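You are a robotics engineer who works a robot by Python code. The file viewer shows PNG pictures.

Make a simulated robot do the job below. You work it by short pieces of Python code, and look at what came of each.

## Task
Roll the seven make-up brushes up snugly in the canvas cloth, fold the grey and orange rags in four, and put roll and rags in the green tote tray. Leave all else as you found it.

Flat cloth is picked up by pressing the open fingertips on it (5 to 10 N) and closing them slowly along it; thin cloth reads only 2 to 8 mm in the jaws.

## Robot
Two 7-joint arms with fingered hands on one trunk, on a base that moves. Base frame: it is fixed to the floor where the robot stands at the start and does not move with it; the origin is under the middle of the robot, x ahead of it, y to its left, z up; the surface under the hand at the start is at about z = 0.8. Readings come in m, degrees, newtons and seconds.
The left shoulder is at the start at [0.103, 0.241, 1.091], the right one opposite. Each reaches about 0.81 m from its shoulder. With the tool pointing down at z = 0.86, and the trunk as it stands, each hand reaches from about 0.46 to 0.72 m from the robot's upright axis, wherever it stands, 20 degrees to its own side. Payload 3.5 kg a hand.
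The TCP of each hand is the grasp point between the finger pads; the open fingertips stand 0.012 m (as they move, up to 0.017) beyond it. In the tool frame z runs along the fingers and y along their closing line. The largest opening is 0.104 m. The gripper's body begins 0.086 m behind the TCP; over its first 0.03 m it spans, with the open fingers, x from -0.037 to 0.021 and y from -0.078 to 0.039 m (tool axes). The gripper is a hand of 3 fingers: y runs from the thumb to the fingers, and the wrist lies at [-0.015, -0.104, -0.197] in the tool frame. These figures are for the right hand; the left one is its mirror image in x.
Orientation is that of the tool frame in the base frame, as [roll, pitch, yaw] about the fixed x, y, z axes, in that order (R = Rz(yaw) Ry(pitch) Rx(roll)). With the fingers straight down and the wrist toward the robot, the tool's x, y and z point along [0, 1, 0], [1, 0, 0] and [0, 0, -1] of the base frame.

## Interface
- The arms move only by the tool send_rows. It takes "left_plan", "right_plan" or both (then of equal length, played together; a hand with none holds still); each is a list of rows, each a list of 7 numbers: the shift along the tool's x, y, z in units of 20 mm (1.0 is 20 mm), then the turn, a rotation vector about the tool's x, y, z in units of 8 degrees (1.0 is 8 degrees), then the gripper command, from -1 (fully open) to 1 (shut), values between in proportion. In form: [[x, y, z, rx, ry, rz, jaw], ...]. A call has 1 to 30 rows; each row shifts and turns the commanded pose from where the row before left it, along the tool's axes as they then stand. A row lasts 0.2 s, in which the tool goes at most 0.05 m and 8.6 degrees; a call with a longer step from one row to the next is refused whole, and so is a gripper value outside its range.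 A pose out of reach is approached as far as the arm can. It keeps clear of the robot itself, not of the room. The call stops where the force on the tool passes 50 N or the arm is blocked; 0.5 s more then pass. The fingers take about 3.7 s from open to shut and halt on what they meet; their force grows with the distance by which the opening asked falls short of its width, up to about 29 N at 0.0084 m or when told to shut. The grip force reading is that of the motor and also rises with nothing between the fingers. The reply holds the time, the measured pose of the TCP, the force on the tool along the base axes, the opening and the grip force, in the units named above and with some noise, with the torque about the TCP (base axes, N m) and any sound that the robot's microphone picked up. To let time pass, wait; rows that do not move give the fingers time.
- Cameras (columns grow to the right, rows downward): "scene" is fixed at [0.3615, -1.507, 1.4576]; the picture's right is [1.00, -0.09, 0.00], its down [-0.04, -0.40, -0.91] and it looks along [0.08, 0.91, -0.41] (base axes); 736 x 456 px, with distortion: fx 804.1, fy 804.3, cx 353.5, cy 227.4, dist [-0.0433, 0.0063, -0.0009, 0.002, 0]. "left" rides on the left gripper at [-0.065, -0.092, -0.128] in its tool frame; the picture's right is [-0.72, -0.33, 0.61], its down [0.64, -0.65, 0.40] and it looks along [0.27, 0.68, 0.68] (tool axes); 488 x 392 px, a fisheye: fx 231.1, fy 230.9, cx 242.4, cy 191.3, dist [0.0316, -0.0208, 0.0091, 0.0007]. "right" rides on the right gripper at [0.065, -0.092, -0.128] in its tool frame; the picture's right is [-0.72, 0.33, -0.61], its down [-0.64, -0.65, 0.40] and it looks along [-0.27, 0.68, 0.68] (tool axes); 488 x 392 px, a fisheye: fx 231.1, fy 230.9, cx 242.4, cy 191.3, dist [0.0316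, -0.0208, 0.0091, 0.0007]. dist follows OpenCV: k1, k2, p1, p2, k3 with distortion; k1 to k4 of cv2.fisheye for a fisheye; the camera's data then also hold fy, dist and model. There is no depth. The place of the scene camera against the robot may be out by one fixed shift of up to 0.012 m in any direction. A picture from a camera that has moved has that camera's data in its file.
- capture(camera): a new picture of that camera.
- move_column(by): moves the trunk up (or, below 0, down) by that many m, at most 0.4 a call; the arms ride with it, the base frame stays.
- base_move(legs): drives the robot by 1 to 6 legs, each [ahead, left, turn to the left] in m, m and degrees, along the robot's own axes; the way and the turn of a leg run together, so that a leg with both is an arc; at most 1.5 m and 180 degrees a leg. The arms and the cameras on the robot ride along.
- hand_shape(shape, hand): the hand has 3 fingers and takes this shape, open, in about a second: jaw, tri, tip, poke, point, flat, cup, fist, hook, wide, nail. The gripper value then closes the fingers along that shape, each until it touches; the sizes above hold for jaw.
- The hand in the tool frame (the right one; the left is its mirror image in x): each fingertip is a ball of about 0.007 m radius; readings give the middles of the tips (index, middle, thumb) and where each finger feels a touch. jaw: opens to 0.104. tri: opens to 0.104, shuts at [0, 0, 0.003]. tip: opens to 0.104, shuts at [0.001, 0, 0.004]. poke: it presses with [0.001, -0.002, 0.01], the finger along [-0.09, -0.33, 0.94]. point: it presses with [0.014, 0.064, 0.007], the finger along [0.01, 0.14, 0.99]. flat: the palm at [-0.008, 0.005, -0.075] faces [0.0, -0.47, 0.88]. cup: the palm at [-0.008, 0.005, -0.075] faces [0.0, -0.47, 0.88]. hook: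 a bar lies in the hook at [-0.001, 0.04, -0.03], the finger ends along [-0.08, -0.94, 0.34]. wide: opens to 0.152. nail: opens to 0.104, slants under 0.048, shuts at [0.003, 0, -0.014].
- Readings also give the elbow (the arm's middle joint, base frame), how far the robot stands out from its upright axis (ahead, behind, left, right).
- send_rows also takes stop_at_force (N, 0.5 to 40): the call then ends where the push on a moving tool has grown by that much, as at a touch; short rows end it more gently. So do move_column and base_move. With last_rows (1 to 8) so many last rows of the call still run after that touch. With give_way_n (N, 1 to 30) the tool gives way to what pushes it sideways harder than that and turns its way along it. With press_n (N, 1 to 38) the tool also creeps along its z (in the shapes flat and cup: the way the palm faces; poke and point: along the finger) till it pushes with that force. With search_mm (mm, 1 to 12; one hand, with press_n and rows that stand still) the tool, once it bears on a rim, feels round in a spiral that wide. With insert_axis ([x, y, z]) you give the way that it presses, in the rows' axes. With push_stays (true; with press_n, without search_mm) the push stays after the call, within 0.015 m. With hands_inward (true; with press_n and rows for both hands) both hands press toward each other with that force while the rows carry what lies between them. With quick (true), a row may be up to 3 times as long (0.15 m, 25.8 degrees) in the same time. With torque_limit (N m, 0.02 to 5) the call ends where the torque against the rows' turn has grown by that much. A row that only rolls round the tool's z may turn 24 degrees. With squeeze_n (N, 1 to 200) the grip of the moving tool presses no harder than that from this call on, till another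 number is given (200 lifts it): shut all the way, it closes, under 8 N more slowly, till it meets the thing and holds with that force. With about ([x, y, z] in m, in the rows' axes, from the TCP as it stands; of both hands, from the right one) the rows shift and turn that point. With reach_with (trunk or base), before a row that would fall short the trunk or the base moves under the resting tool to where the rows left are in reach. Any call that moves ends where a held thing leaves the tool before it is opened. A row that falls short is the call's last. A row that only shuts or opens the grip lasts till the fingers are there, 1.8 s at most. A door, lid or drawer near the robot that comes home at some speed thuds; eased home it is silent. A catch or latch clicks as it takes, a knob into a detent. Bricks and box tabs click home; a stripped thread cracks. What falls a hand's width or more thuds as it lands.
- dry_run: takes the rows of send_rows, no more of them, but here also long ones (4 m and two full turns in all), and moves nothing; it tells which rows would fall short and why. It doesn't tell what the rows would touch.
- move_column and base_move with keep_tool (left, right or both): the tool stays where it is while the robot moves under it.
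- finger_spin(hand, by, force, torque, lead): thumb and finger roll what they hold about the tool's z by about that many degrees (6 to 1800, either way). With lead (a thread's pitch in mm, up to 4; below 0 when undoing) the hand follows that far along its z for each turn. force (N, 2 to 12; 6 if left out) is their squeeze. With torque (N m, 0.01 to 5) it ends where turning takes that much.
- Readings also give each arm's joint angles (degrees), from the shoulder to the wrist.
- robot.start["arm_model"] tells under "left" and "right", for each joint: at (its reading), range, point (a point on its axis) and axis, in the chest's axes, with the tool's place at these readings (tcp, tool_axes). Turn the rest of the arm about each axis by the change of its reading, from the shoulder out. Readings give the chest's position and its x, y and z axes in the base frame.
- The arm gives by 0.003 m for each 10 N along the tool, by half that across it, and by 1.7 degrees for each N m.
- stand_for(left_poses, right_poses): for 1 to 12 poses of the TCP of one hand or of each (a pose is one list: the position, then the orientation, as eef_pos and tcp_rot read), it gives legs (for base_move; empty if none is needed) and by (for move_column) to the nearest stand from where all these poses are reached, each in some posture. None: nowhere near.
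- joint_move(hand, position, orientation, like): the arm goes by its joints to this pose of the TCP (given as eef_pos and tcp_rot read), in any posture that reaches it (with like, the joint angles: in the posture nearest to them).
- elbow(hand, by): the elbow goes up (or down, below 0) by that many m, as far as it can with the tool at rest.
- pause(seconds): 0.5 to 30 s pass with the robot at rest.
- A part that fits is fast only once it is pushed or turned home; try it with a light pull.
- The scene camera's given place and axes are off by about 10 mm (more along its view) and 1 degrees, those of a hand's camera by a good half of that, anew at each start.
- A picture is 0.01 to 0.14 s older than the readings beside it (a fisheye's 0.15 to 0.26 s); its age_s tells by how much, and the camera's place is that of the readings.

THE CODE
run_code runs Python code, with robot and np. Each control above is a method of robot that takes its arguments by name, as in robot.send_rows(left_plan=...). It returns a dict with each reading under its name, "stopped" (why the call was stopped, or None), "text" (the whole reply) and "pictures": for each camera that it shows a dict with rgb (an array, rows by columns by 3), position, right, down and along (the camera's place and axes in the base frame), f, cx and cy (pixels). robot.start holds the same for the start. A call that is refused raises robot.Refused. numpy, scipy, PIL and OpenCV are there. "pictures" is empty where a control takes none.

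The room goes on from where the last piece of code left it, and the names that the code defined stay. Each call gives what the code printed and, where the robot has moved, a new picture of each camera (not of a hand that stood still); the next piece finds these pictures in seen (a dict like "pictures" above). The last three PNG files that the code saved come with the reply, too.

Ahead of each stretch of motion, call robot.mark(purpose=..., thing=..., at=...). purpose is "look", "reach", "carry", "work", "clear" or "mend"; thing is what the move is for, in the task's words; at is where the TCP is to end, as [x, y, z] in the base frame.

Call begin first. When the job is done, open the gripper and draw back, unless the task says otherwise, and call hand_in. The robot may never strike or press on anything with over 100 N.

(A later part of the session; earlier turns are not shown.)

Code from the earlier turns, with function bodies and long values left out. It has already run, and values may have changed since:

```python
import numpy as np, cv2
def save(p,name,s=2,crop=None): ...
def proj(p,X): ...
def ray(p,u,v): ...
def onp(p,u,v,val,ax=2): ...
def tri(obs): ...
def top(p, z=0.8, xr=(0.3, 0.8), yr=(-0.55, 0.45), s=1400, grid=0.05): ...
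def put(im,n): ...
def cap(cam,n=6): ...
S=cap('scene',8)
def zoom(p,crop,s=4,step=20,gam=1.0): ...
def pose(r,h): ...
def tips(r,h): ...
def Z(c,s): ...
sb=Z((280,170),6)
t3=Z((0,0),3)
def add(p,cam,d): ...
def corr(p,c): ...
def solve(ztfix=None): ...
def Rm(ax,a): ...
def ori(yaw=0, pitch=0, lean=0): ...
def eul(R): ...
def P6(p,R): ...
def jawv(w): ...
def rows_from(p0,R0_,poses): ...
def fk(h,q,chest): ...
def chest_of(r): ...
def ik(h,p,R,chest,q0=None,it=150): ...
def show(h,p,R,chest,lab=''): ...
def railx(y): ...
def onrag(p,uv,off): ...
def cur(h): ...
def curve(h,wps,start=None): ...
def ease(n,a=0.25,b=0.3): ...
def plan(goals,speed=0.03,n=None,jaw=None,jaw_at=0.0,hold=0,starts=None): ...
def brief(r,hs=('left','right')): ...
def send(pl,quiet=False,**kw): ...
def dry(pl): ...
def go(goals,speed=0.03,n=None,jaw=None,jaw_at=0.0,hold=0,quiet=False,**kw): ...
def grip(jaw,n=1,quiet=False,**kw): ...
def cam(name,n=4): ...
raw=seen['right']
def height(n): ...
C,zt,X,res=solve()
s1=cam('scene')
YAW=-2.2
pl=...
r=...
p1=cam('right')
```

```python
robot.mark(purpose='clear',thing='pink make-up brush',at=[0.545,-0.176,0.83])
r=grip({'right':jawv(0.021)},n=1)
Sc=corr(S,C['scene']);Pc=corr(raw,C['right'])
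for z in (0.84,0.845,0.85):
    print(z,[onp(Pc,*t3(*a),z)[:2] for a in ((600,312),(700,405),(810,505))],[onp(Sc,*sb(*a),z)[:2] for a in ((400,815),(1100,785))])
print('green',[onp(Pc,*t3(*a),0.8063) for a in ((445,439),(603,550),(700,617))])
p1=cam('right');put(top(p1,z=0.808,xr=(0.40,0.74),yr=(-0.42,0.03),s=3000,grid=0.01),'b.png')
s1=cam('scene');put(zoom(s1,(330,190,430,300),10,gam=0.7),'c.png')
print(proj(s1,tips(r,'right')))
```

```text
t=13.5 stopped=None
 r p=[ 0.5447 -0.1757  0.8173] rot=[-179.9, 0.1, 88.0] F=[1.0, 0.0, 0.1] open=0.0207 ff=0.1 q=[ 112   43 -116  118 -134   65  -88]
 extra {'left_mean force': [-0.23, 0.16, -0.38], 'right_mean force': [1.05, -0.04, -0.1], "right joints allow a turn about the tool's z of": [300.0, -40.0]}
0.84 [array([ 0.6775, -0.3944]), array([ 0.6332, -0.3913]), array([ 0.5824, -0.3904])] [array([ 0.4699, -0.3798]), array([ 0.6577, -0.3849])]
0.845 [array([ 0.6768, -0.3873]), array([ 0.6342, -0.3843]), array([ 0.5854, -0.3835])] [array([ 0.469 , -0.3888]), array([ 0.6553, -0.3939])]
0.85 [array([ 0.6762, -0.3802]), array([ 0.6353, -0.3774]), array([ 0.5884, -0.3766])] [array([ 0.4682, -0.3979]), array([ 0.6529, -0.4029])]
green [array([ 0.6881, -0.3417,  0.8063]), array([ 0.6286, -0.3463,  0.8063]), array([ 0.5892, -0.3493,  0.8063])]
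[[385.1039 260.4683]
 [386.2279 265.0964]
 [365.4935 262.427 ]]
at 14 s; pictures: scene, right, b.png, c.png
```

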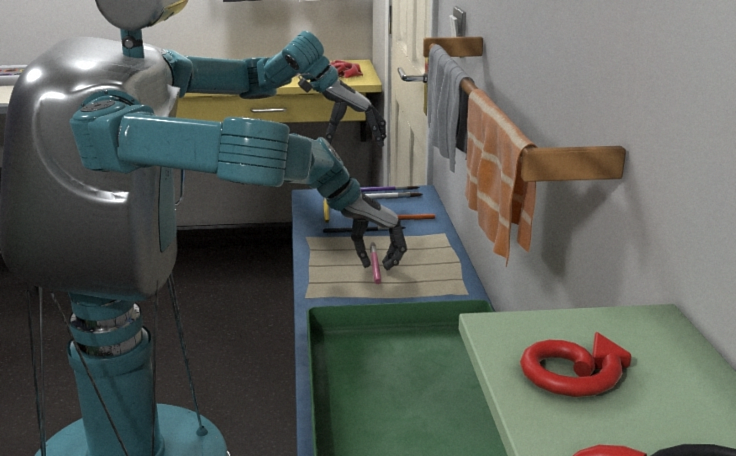

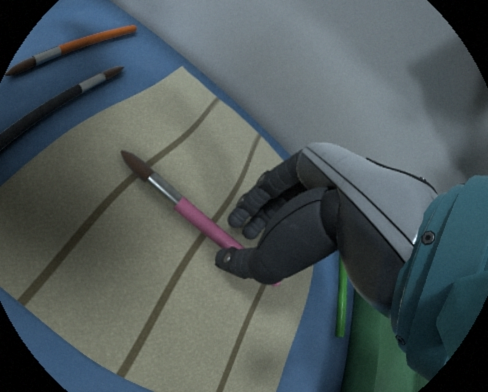

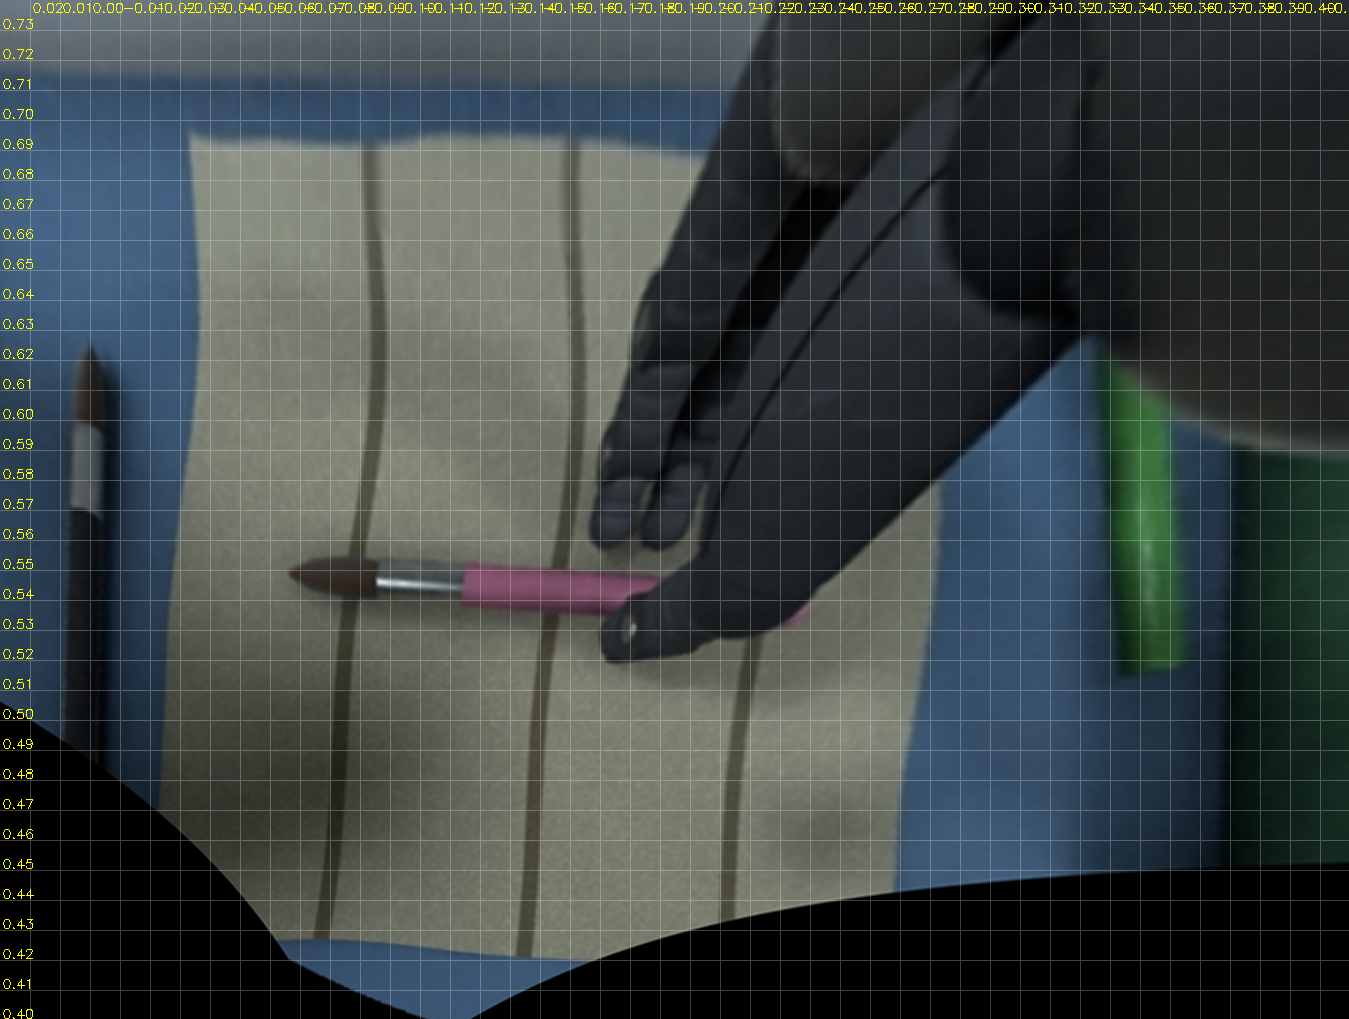

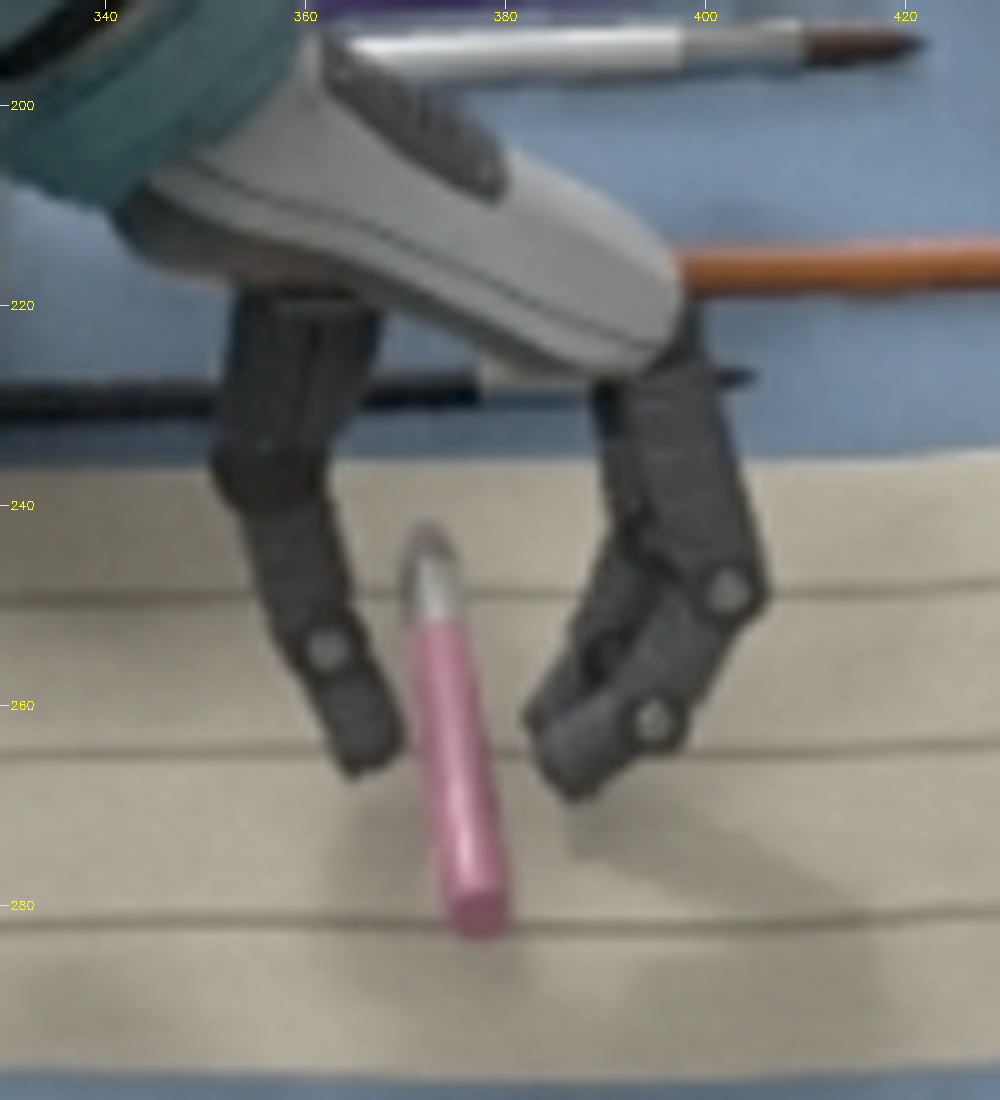

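```python
robot.mark(purpose='reach',thing='green make-up brush',at=[0.597,-0.33,0.812])
Rg=ori(-87.5,3)
pl=plan({'right':[([0.545,-0.177,0.838],ori(-4)),([0.57,-0.25,0.852],ori(-50,2)),([0.596,-0.3065,0.838],Rg)]},jaw={'right':-1},jaw_at=0.12,n=20)
if 'every row' in dry(pl): r=send(pl);print(tips(r,'right'))
p1=cam('right');put(top(p1,z=0.8063,xr=(0.44,0.74),yr=(-0.44,-0.2),s=4000,grid=0.01),'a.png')
s1=cam('scene');put(top(s1,z=0.808,xr=(0.40,0.74),yr=(-0.42,0.03),s=3000,grid=0.01),'c.png')
```

```text
20 rows: every row is in reach
right fingertips at the last pose, as now bent (base frame): [[0.603, -0.324, 0.833], [0.585, -0.325, 0.833], [0.595, -0.287, 0.836]]
t=17.9 stopped=None
 r p=[ 0.596  -0.3063  0.8377] rot=[-177.0, 0.0, 2.5] F=[0.9, 0.1, -0.1] open=0.0973 ff=0.0 q=[ 109   34 -109   81 -107   99  -46]
 extra {"right joints allow a turn about the tool's z of": [60.0, -110.0]}
[[ 0.6044 -0.3649  0.8311]
 [ 0.5875 -0.3648  0.8301]
 [ 0.5931 -0.2473  0.84  ]]
at 19 s; pictures: scene, right, a.png, c.png
```

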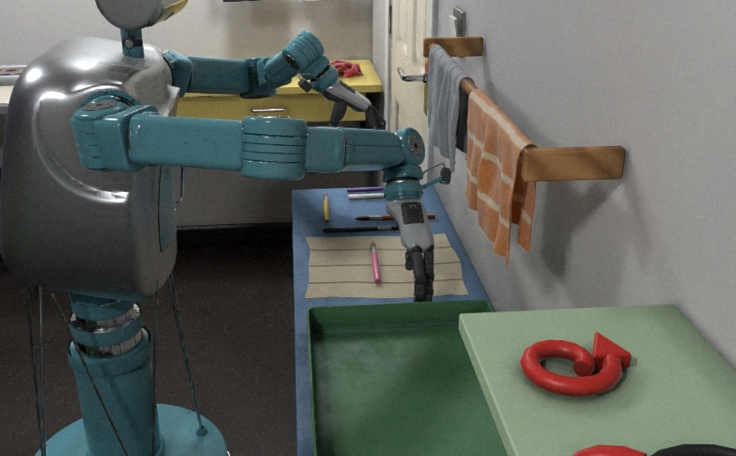

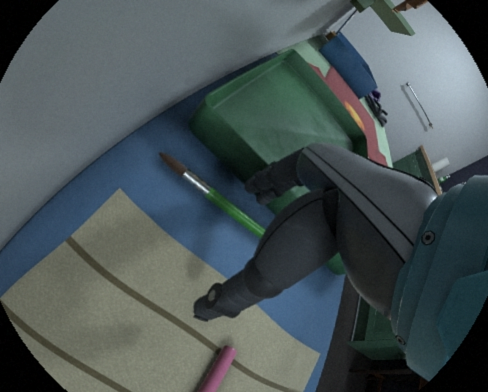

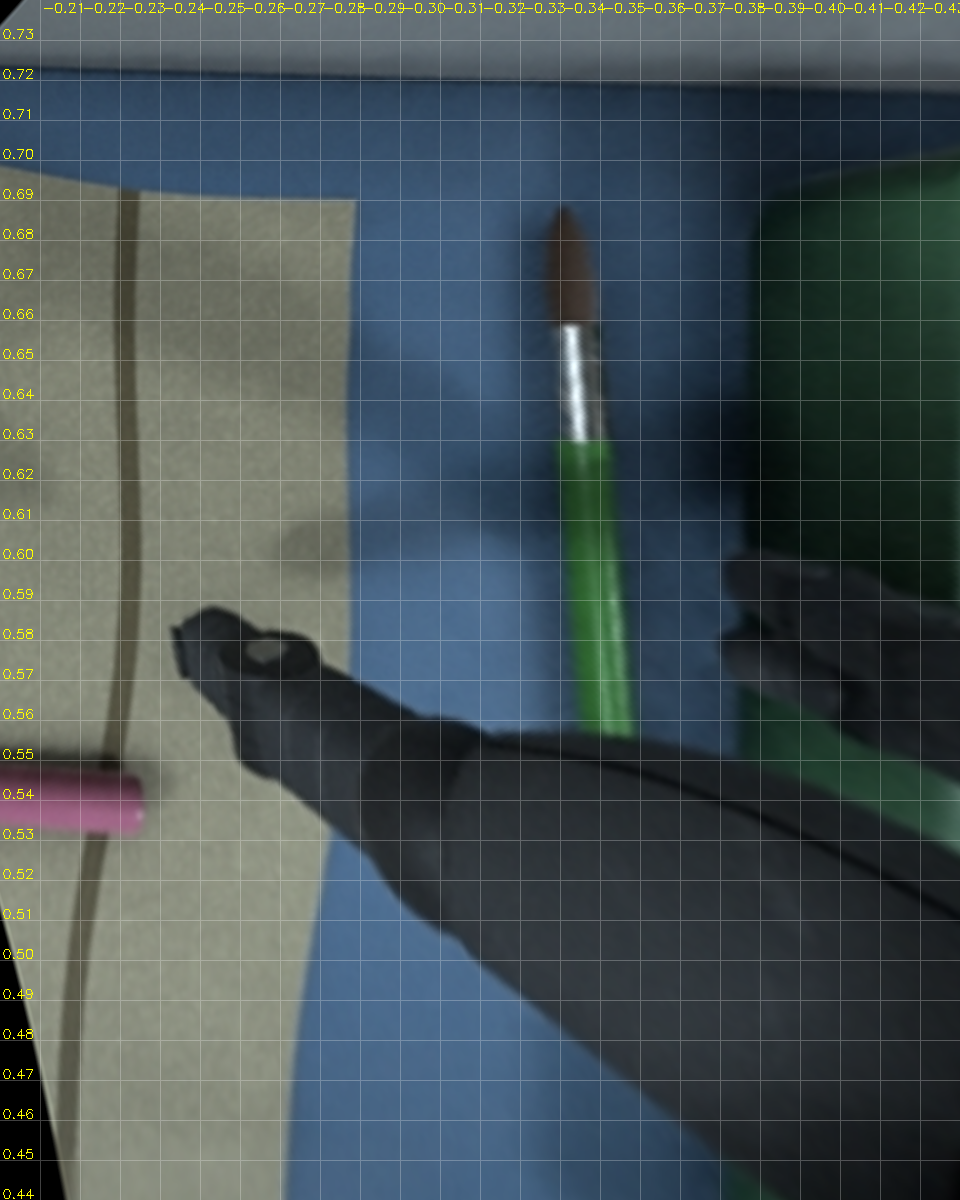

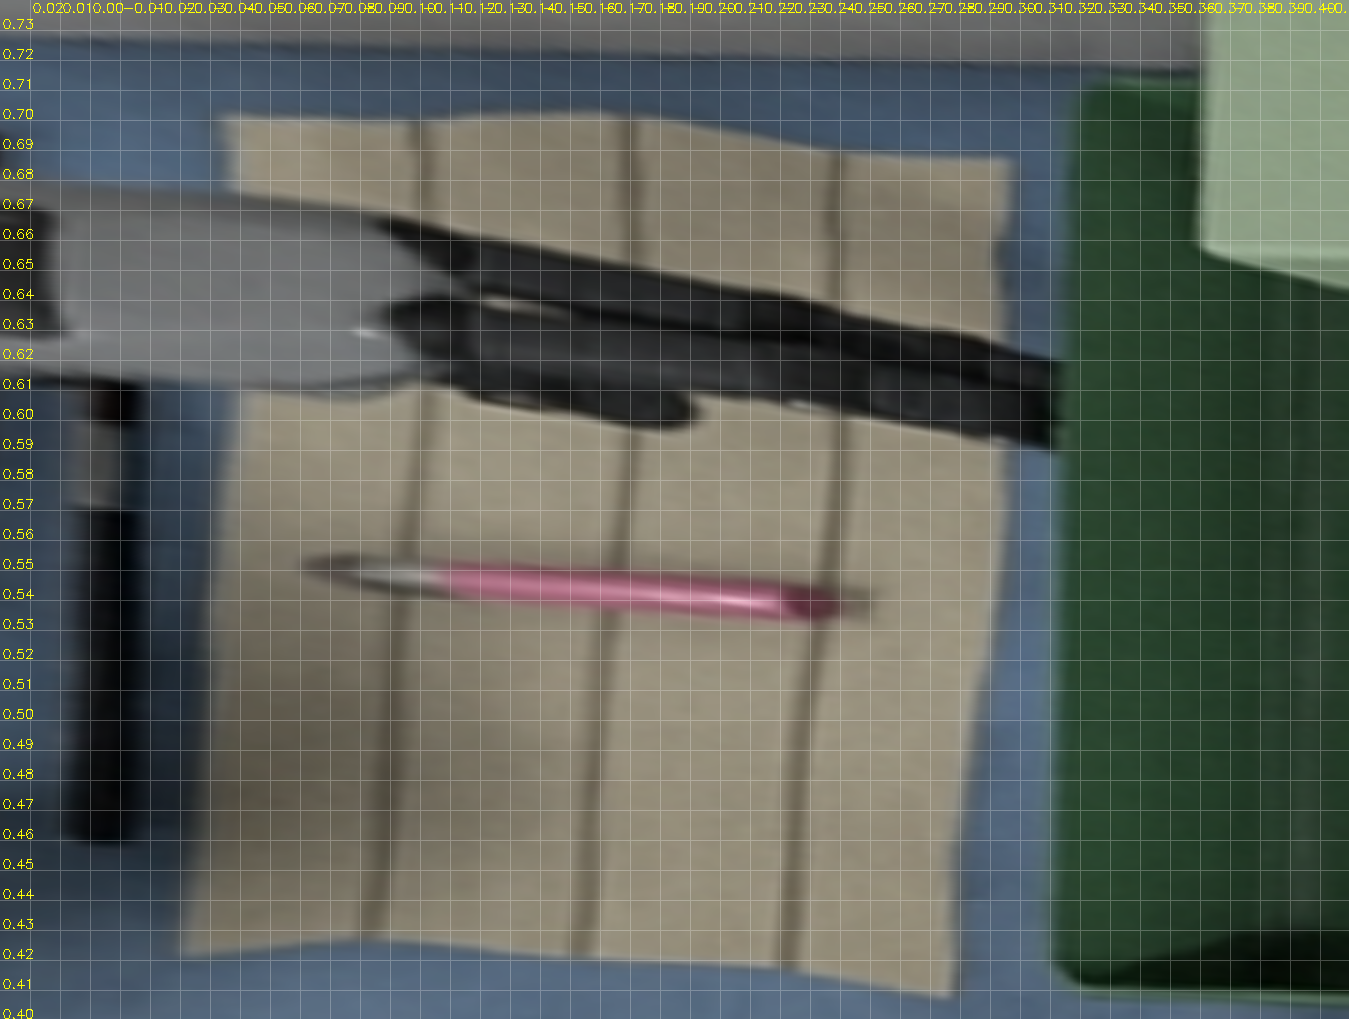

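```python
r=go({'right':[([0.596,-0.3068,0.8185],Rg)]},n=4,stop_at_force=4)
if not r['stopped']:
    ps=[];N=17
    for i in range(1,N+1):
        u=i/N;w=0.104+(0.022-0.104)*u
        fy=-0.3655+0.021*min(1,u*1.25)
        pitch=3*(1-u**3)
        y=fy+w/2+0.007
        z=0.8105+0.0037+np.sin(np.radians(pitch))*(w/2+0.007)+0.0005-0.0015*u**4
        ps.append(([0.596,y,z],ori(-87.5,pitch),jawv(w)))
    r=send({'right_plan':rows_from(*cur('right'),ps)});print(tips(r,'right'))
p1=cam('right');put(top(p1,z=0.8063,xr=(0.44,0.74),yr=(-0.44,-0.2),s=4000,grid=0.01),'a.png')
```

```text
t=22.4 stopped=None
 r p=[ 0.5958 -0.3071  0.8189] rot=[-177.0, 0.0, 2.5] F=[0.8, 0.4, -0.2] open=0.0973 ff=0.1 q=[ 107   34 -109   81 -108   97  -45]
 extra {"right joints allow a turn about the tool's z of": [60.0, -110.0]}
t=27.0 stopped=None
 r p=[ 0.5966 -0.3263  0.8134] rot=[180.0, 0.1, 2.6] F=[0.9, 0.1, 0.1] open=0.0241 ff=0.0 q=[ 106   34 -111   80 -111   97  -46]
 extra {"right joints allow a turn about the tool's z of": [60.0, -110.0]}
[[ 0.6031 -0.3431  0.8098]
 [ 0.5854 -0.3453  0.8095]
 [ 0.5974 -0.3068  0.8105]]
at 27 s; pictures: scene, right, a.png
```

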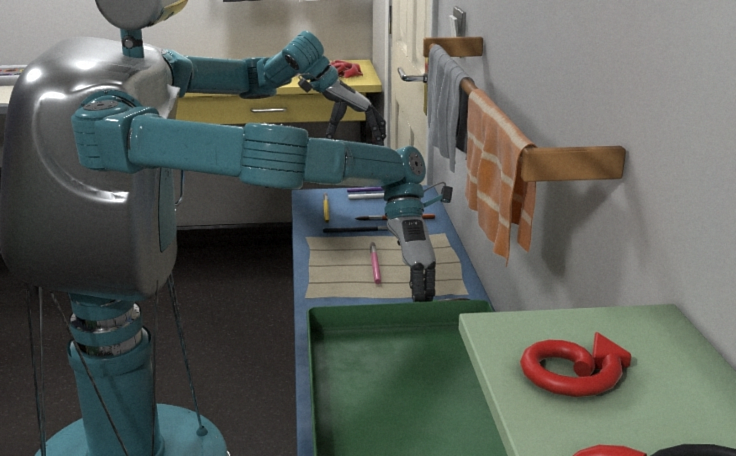

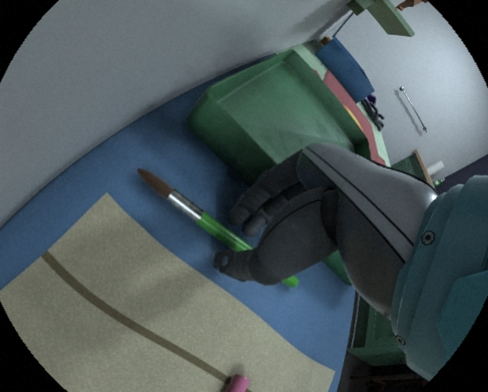

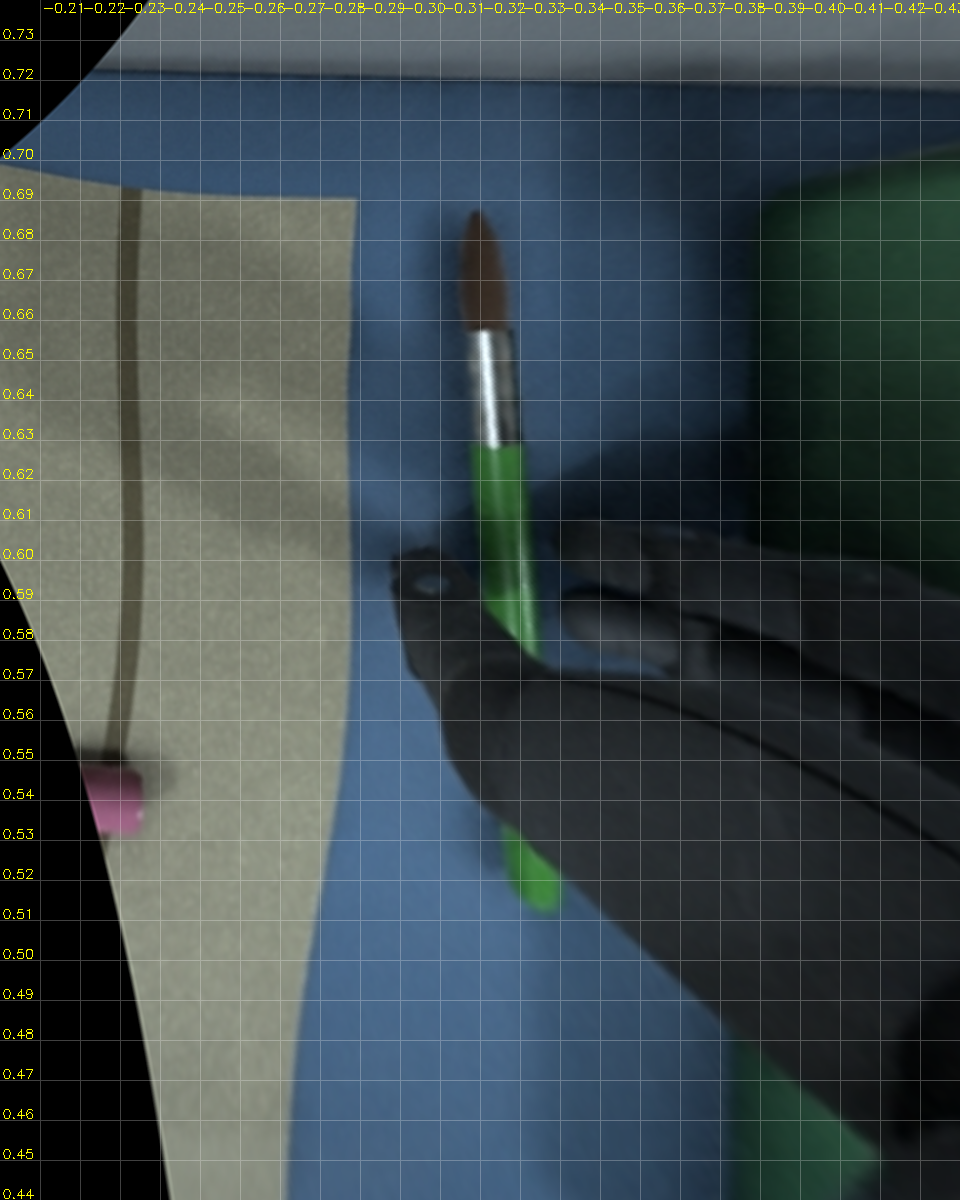

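```python
r=send({'right_plan':[[0,0,0.04,0,0,0,jawv(0.022)],[0,0,0,0,0,0,1.0]]},squeeze_n=7);print(r['right_fingertips'])
if r['right_finger_force']<5: r=grip({'right':1.0})
pg,Rg_=cur('right');print('brush in tool',Rg_.T@(np.array([pg[0],pg[1]+0.002,0.8068])-pg))
robot.mark(purpose='carry',thing='green make-up brush',at=[0.53,-0.157,0.82])
def tcp_for(c,R,off=(0,-0.002,0.006)): return np.array(c)-R@np.array(off)
Rp=ori(-3.7,-22)
tgt=tcp_for([0.529,-0.157,0.8165],Rp)
pl=plan({'right':[([0.595,-0.322,0.83],ori(-87)),([0.555,-0.24,0.85],ori(-45,-8)),(tgt+[-0.003,-0.002,0.014],ori(-6,-21))]})
if 'every row' in dry(pl): r=send(pl);print(r['right_fingertips'])
p1=cam('right');s1=cam('scene')
put(zoom(p1,(60,90,340,330),5,gam=0.8),'a.png');put(zoom(s1,(330,200,430,300),10,gam=0.7),'c.png')
```

```text
t=28.5 stopped=None
 r p=[ 0.5966 -0.3264  0.8125] rot=[180.0, 0.1, 2.6] F=[1.2, 0.5, 0.9] open=0.0059 ff=7.2 q=[ 106   34 -111   80 -111   97  -46]
 extra {'right_touch': [[0.006, 0.0047, 0.005], [-0.0106, 0.0056, 0.0051], [-0.0005, -0.0059, 0.0044]], "right joints allow a turn about the tool's z of": [60.0, -110.0]}
[[0.0064, 0.0085, 0.0039], [-0.0108, 0.011, 0.0045], [0.0001, -0.0115, 0.0032]]
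brush in tool [ 0.0001 -0.002   0.0057]
18 rows: every row is in reach
right fingertips at the last pose, as now bent (base frame): [[0.536, -0.154, 0.836], [0.536, -0.171, 0.836], [0.517, -0.158, 0.829]]
t=32.5 stopped=None
 r p=[ 0.5257 -0.159   0.8356] rot=[159.1, 0.0, 84.0] F=[1.4, -0.9, 0.8] open=0.0056 ff=6.8 q=[ 115   35 -128  132 -161   85  -58]
 extra {'right_touch': [[0.0054, 0.0042, 0.0051], [-0.0107, 0.0048, 0.0055], [-0.0004, -0.0058, 0.0052]], "right joints allow a turn about the tool's z of": [290.0, -10.0]}
[[0.0064, 0.0085, 0.0039], [-0.0114, 0.0111, 0.0038], [0.0001, -0.0115, 0.0032]]
at 32 s; pictures: scene, right, a.png, c.png
```

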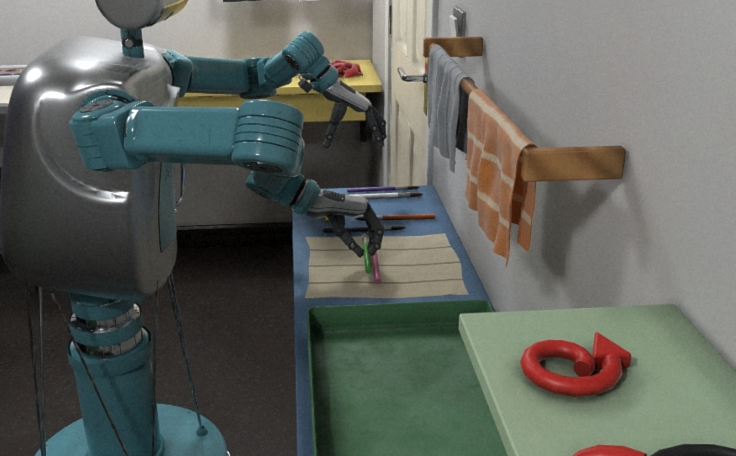

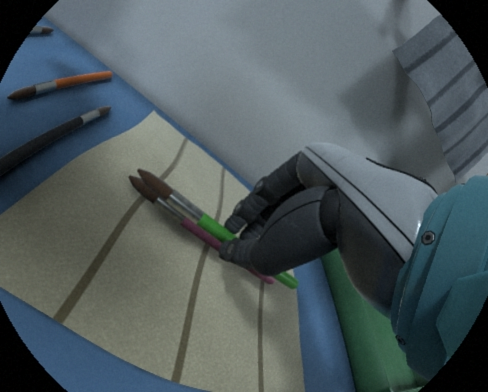

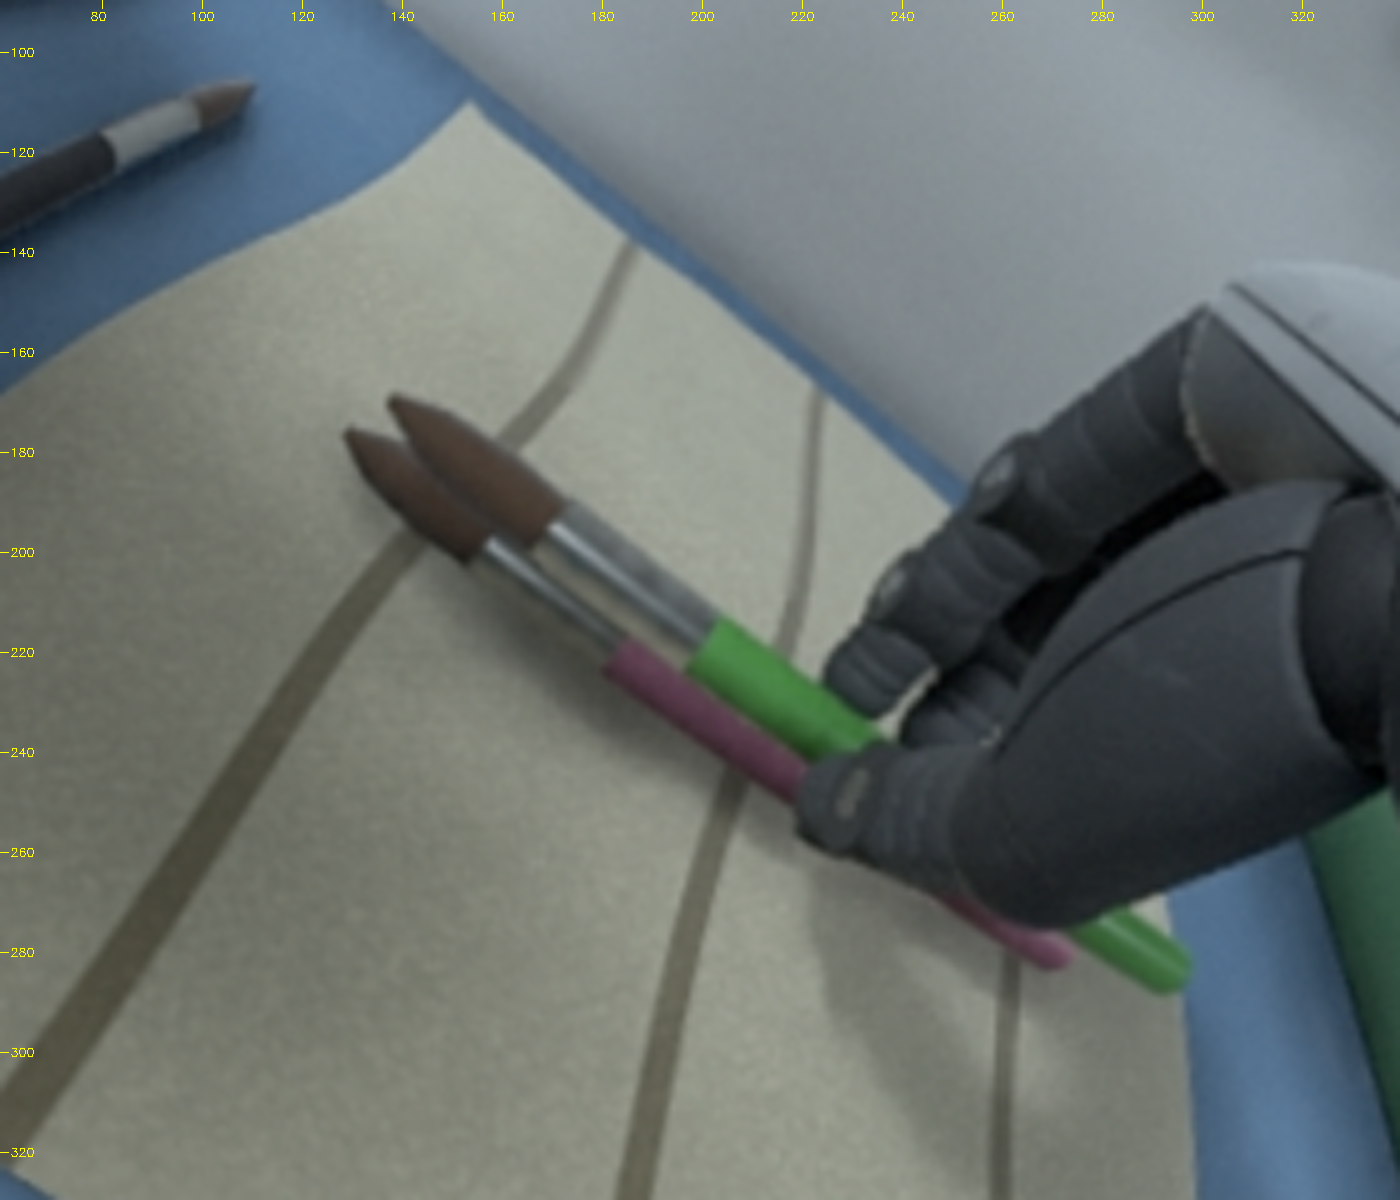

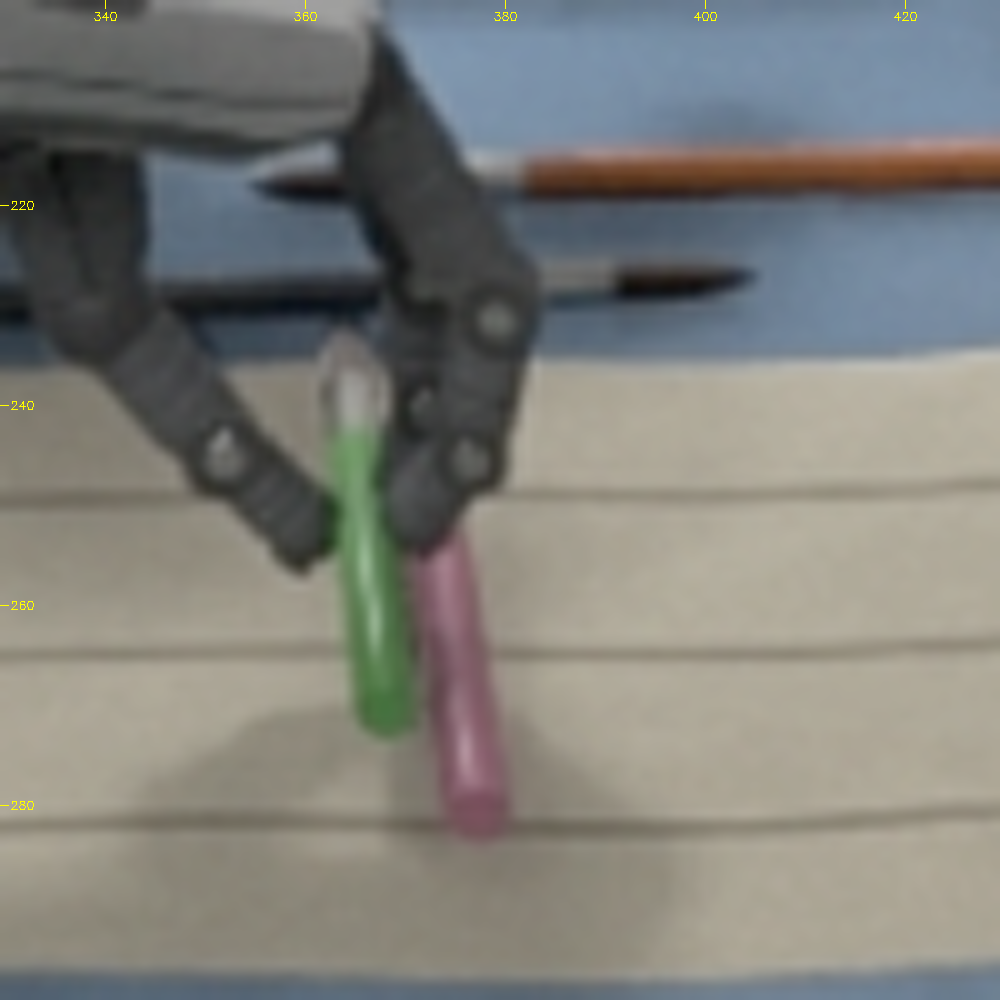

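```python
za=Z((60,90),5);zc=Z((330,200),10)
gt=tri([(p1,*za(389,396)),(s1,*zc(342,325))]);ge=tri([(p1,*za(1172,972)),(s1,*zc(386,708))]);gf=tri([(p1,*za(708,648)),(s1,*zc(357,450))])
pe=tri([(p1,*za(1056,955)),(s1,*zc(478,812))])
print(gt,gf,ge,pe,onp(p1,*za(346,430),pe[0][2]),sep='\n')
```

```text
(array([ 0.5346, -0.0691,  0.8283]), [array([ 0.2, -0.9]), array([-0.1,  0.3])])
(array([ 0.53  , -0.1295,  0.8289]), [array([ 0.3, -1.2]), array([-0.3,  0.4])])
(array([ 0.522 , -0.2395,  0.8296]), [array([ 0.1, -0.7]), array([-0.3,  0.2])])
(array([ 0.5386, -0.2354,  0.8055]), [array([ 0.3, -1.2]), array([-0.5,  0.5])])
[ 0.5501 -0.0657  0.8055]
at 32 s; pictures: none, as the robot has not moved
```

```python
p,R=cur('right')
r=go({'right':[(p+[0.0005,0.002,-0.015],Rm('z',0.3)@R)]},n=4,quiet=True)
robot.mark(purpose='clear',thing='green make-up brush',at=[0.48,-0.30,0.90])
r=grip({'right':jawv(0.02)},n=1)
p1=cam('right');s1=cam('scene')
put(top(p1,z=0.8065,xr=(0.45,0.65),yr=(-0.3,0.0),s=4000,grid=0.01),'a.png');put(zoom(s1,(330,200,430,300),10,gam=0.7),'c.png')
```

```text
t=34.6 stopped=None
 r p=[ 0.5259 -0.157   0.8216] rot=[159.1, 0.0, 83.9] F=[0.5, 0.4, 1.3] open=0.0178 ff=0.1 q=[ 112   34 -129  130 -163   85  -57]
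 extra {'left_mean force': [-0.3, 0.31, 0.02], 'right_mean force': [0.42, 0.31, 1.32], "right joints allow a turn about the tool's z of": [290.0, 0.0]}
at 35 s; pictures: scene, right, a.png, c.png
```

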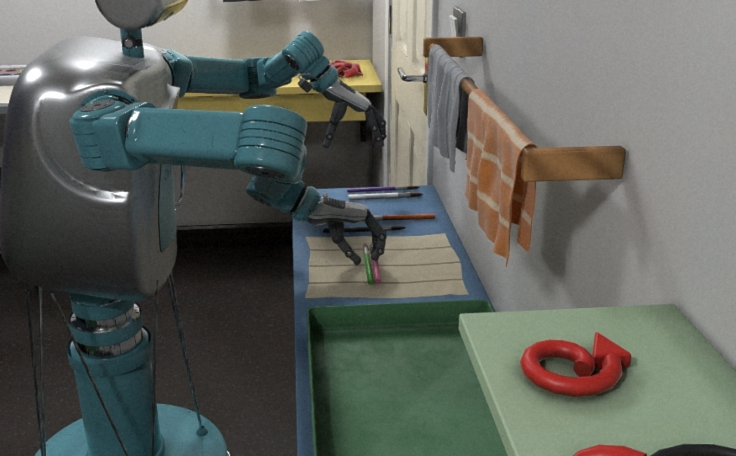

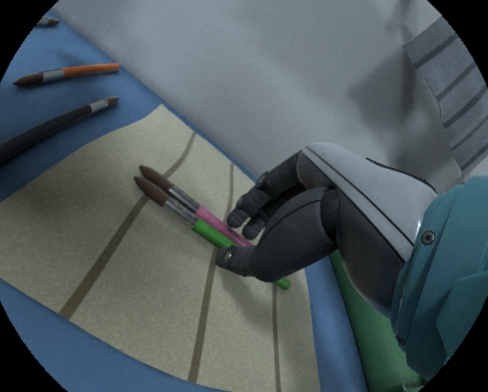

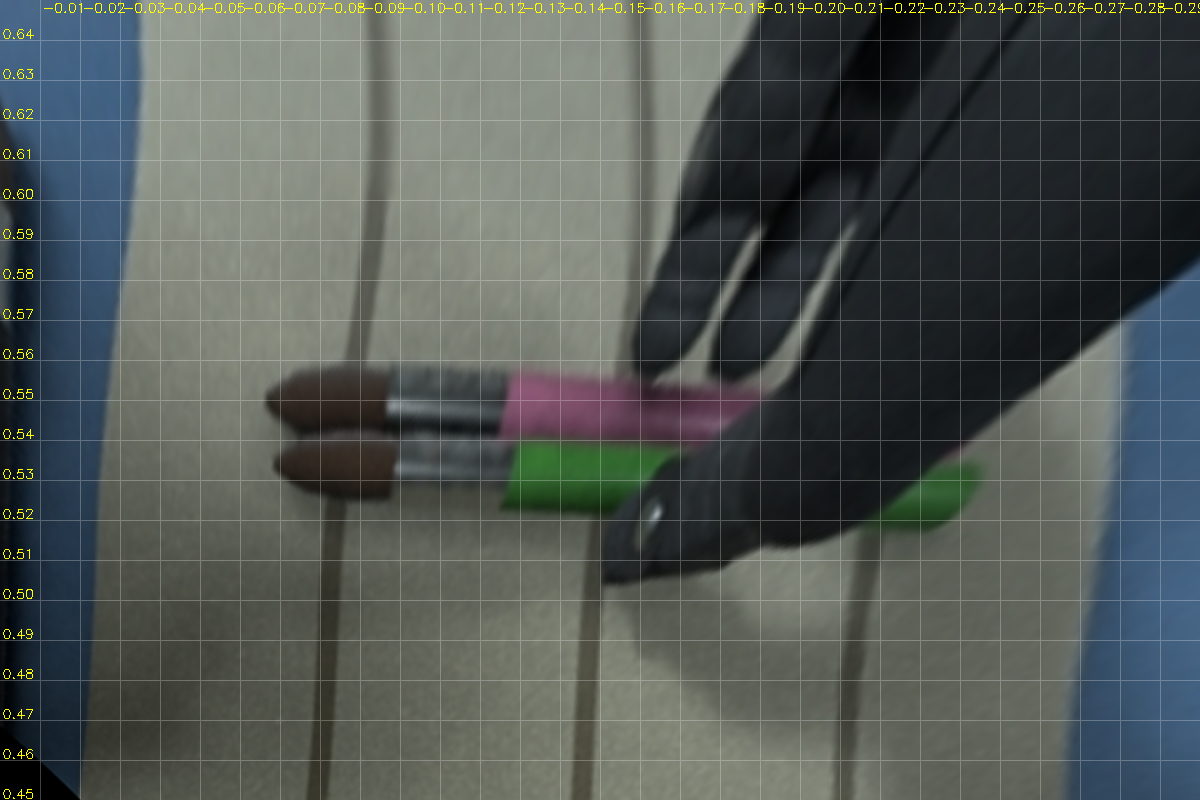

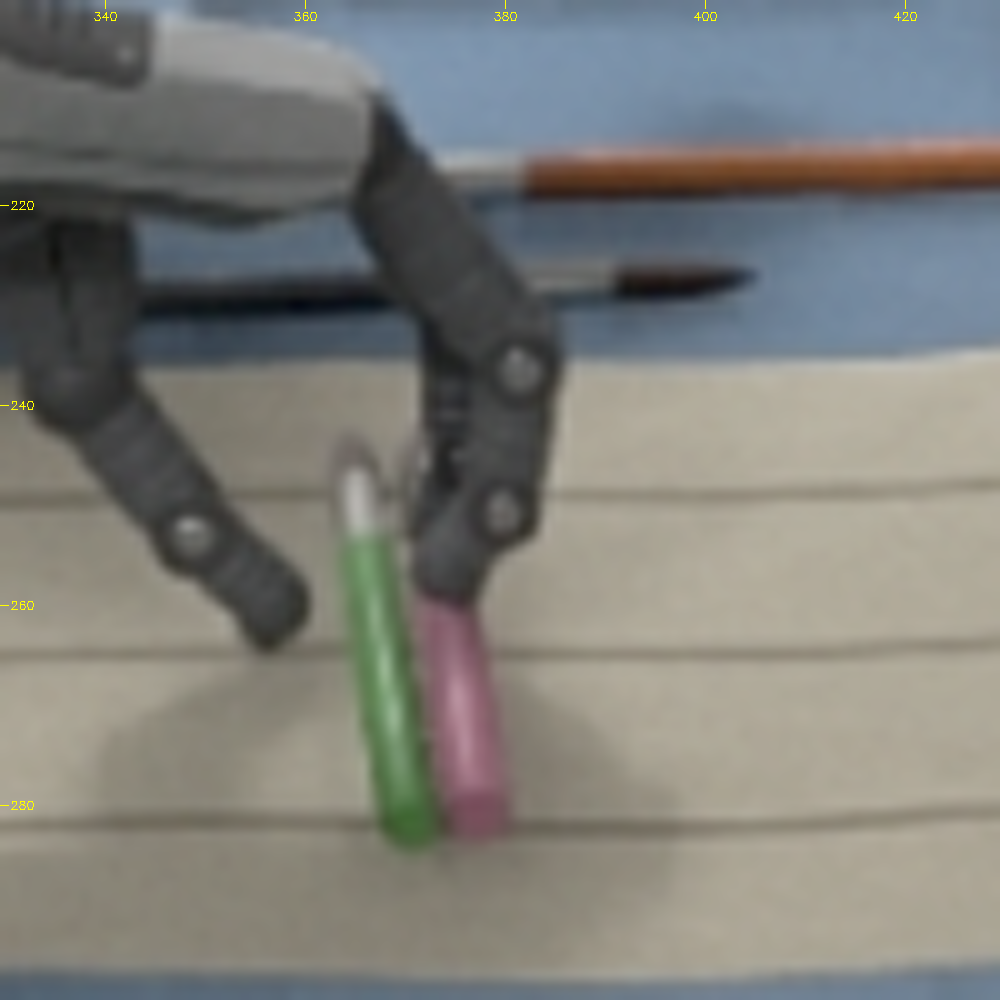

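```python
robot.mark(purpose='reach',thing='yellow make-up brush',at=[0.4745,0.132,0.812])
p,R=cur('right')
pl=plan({'right':[(p+[0,-0.002,0.025],ori(-6,-18)),([0.50,-0.27,0.96],ori(-10,0))],
         'left':[([0.48,0.137,0.86],ori(-3)),([0.4745,0.132,0.828],ori(-3))]},jaw={'left':jawv(0.028)},n=14)
if 'every row' in dry(pl): r=send(pl);print(r['left_fingertips'])
p2=cam('left');put(top(p2,z=0.805,xr=(0.40,0.74),yr=(-0.05,0.28),s=3500,grid=0.01),'a.png')
```

```text
14 rows: every row is in reach
left fingertips at the last pose, as now bent (base frame): [[0.532, 0.123, 0.825], [0.534, 0.14, 0.824], [0.416, 0.135, 0.826]]
right fingertips at the last pose, as now bent (base frame): [[0.518, -0.267, 0.956], [0.515, -0.283, 0.957], [0.483, -0.267, 0.957]]
t=37.8 stopped=None
 r p=[ 0.5005 -0.2697  0.9602] rot=[179.7, 0.0, 80.5] F=[1.5, 0.1, -0.2] open=0.0181 ff=0.0 q=[ 143   62 -121  130 -110   73 -101]
 l p=[0.4743 0.1322 0.8278] rot=[-179.7, 0.0, 87.0] F=[0.2, -0.3, 0.3] open=0.0263 ff=0.0 q=[ 70  41 -68 132  34 -96  73]
 extra {"left joints allow a turn about the tool's z of": [240.0, -90.0], "right joints allow a turn about the tool's z of": [300.0, -40.0]}
[[-0.0057, 0.0214, 0.0042], [0.0119, 0.0208, 0.0043], [0.0005, -0.0213, 0.0024]]
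at 38 s; pictures: scene, right, left, a.png
```

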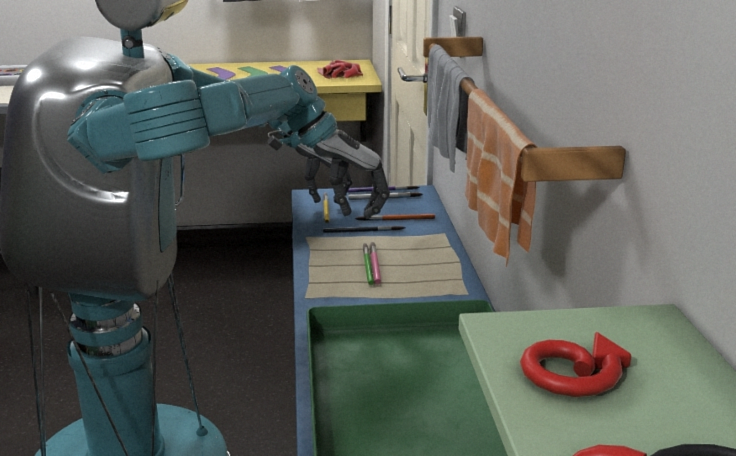

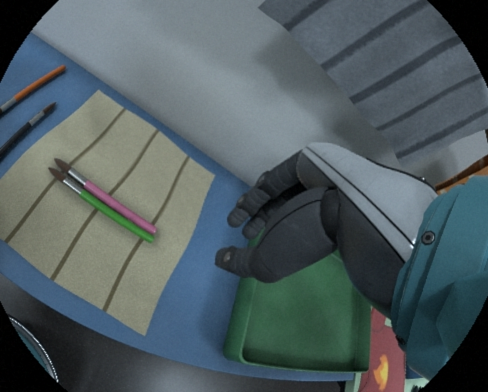

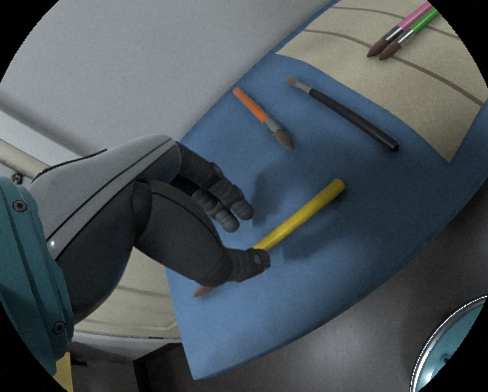

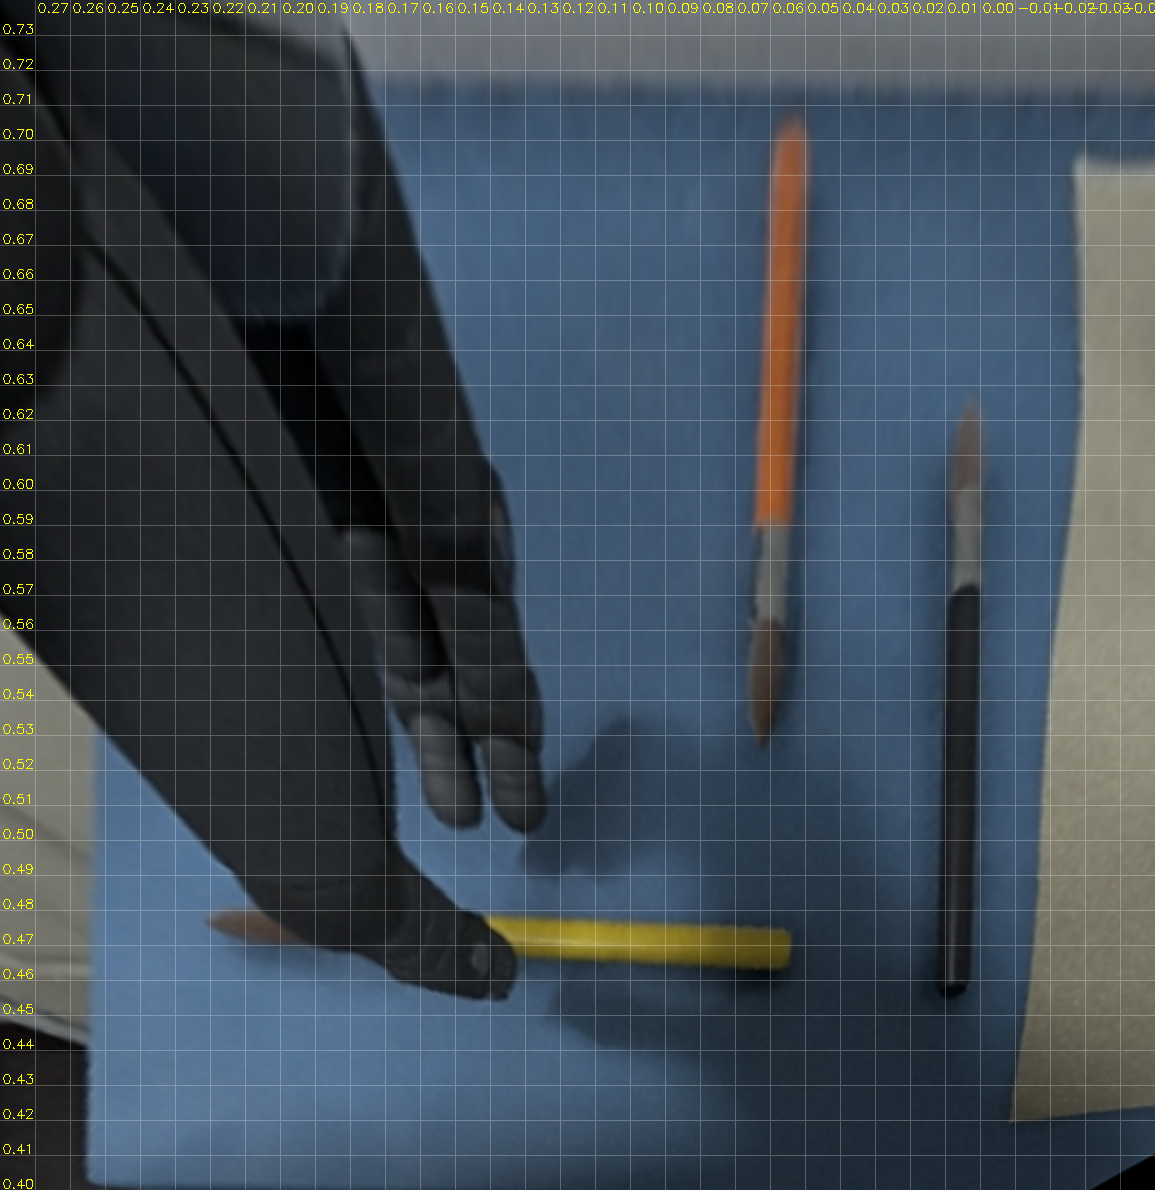

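```python
r=go({'left':[([0.4735,0.132,0.8155],ori(-3))]},n=2,quiet=True)
r=send({'left_plan':[[0,0,0.075,0,0,0,jawv(0.028)]]*4},stop_at_force=3);print(tips(r,'left'))
r=grip({'left':1.0},n=1,squeeze_n=7);print(r['left_fingertips'])
```

```text
t=40.2 stopped=stopped in row 4 (left hand): the force on the tool changed by as much as was asked; the commanded pose now lies on the row's line, as far along as the tool got
 l p=[0.4735 0.132  0.8124] rot=[179.8, 0.0, 87.0] F=[-0.2, 0.6, 1.0] open=0.0274 ff=0.0 q=[ 68  42 -71 131  30 -94  74]
 extra {'left_touch': [None, None, [-0.0043, -0.0253, 0.0116]], "left joints allow a turn about the tool's z of": [240.0, -90.0], 'stopped in row 4 (left hand)': "the force on the tool changed by as much as was asked; the commanded pose now lies on the row's line, as far along as the tool got"}
[[0.4946 0.1252 0.8083]
 [0.4949 0.1428 0.8082]
 [0.4521 0.1333 0.8098]]
t=41.9 stopped=None
 l p=[0.4734 0.1318 0.8129] rot=[179.8, 0.0, 87.0] F=[-0.3, 0.0, 2.1] open=0.0044 ff=7.0 q=[ 68  42 -71 131  31 -94  74]
 extra {'left_mean force': [0.01, 0.29, 1.28], 'left_touch': [[-0.0061, 0.002, 0.0056], [0.0101, 0.0021, 0.0067], [0.0, -0.007, 0.0061]], 'right_mean force': [1.01, -0.16, -0.71], "left joints allow a turn about the tool's z of": [240.0, -90.0]}
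[[-0.0051, 0.0065, 0.0041], [0.0105, 0.007, 0.0032], [0.0, -0.012, 0.0027]]
at 42 s; pictures: scene, left
```

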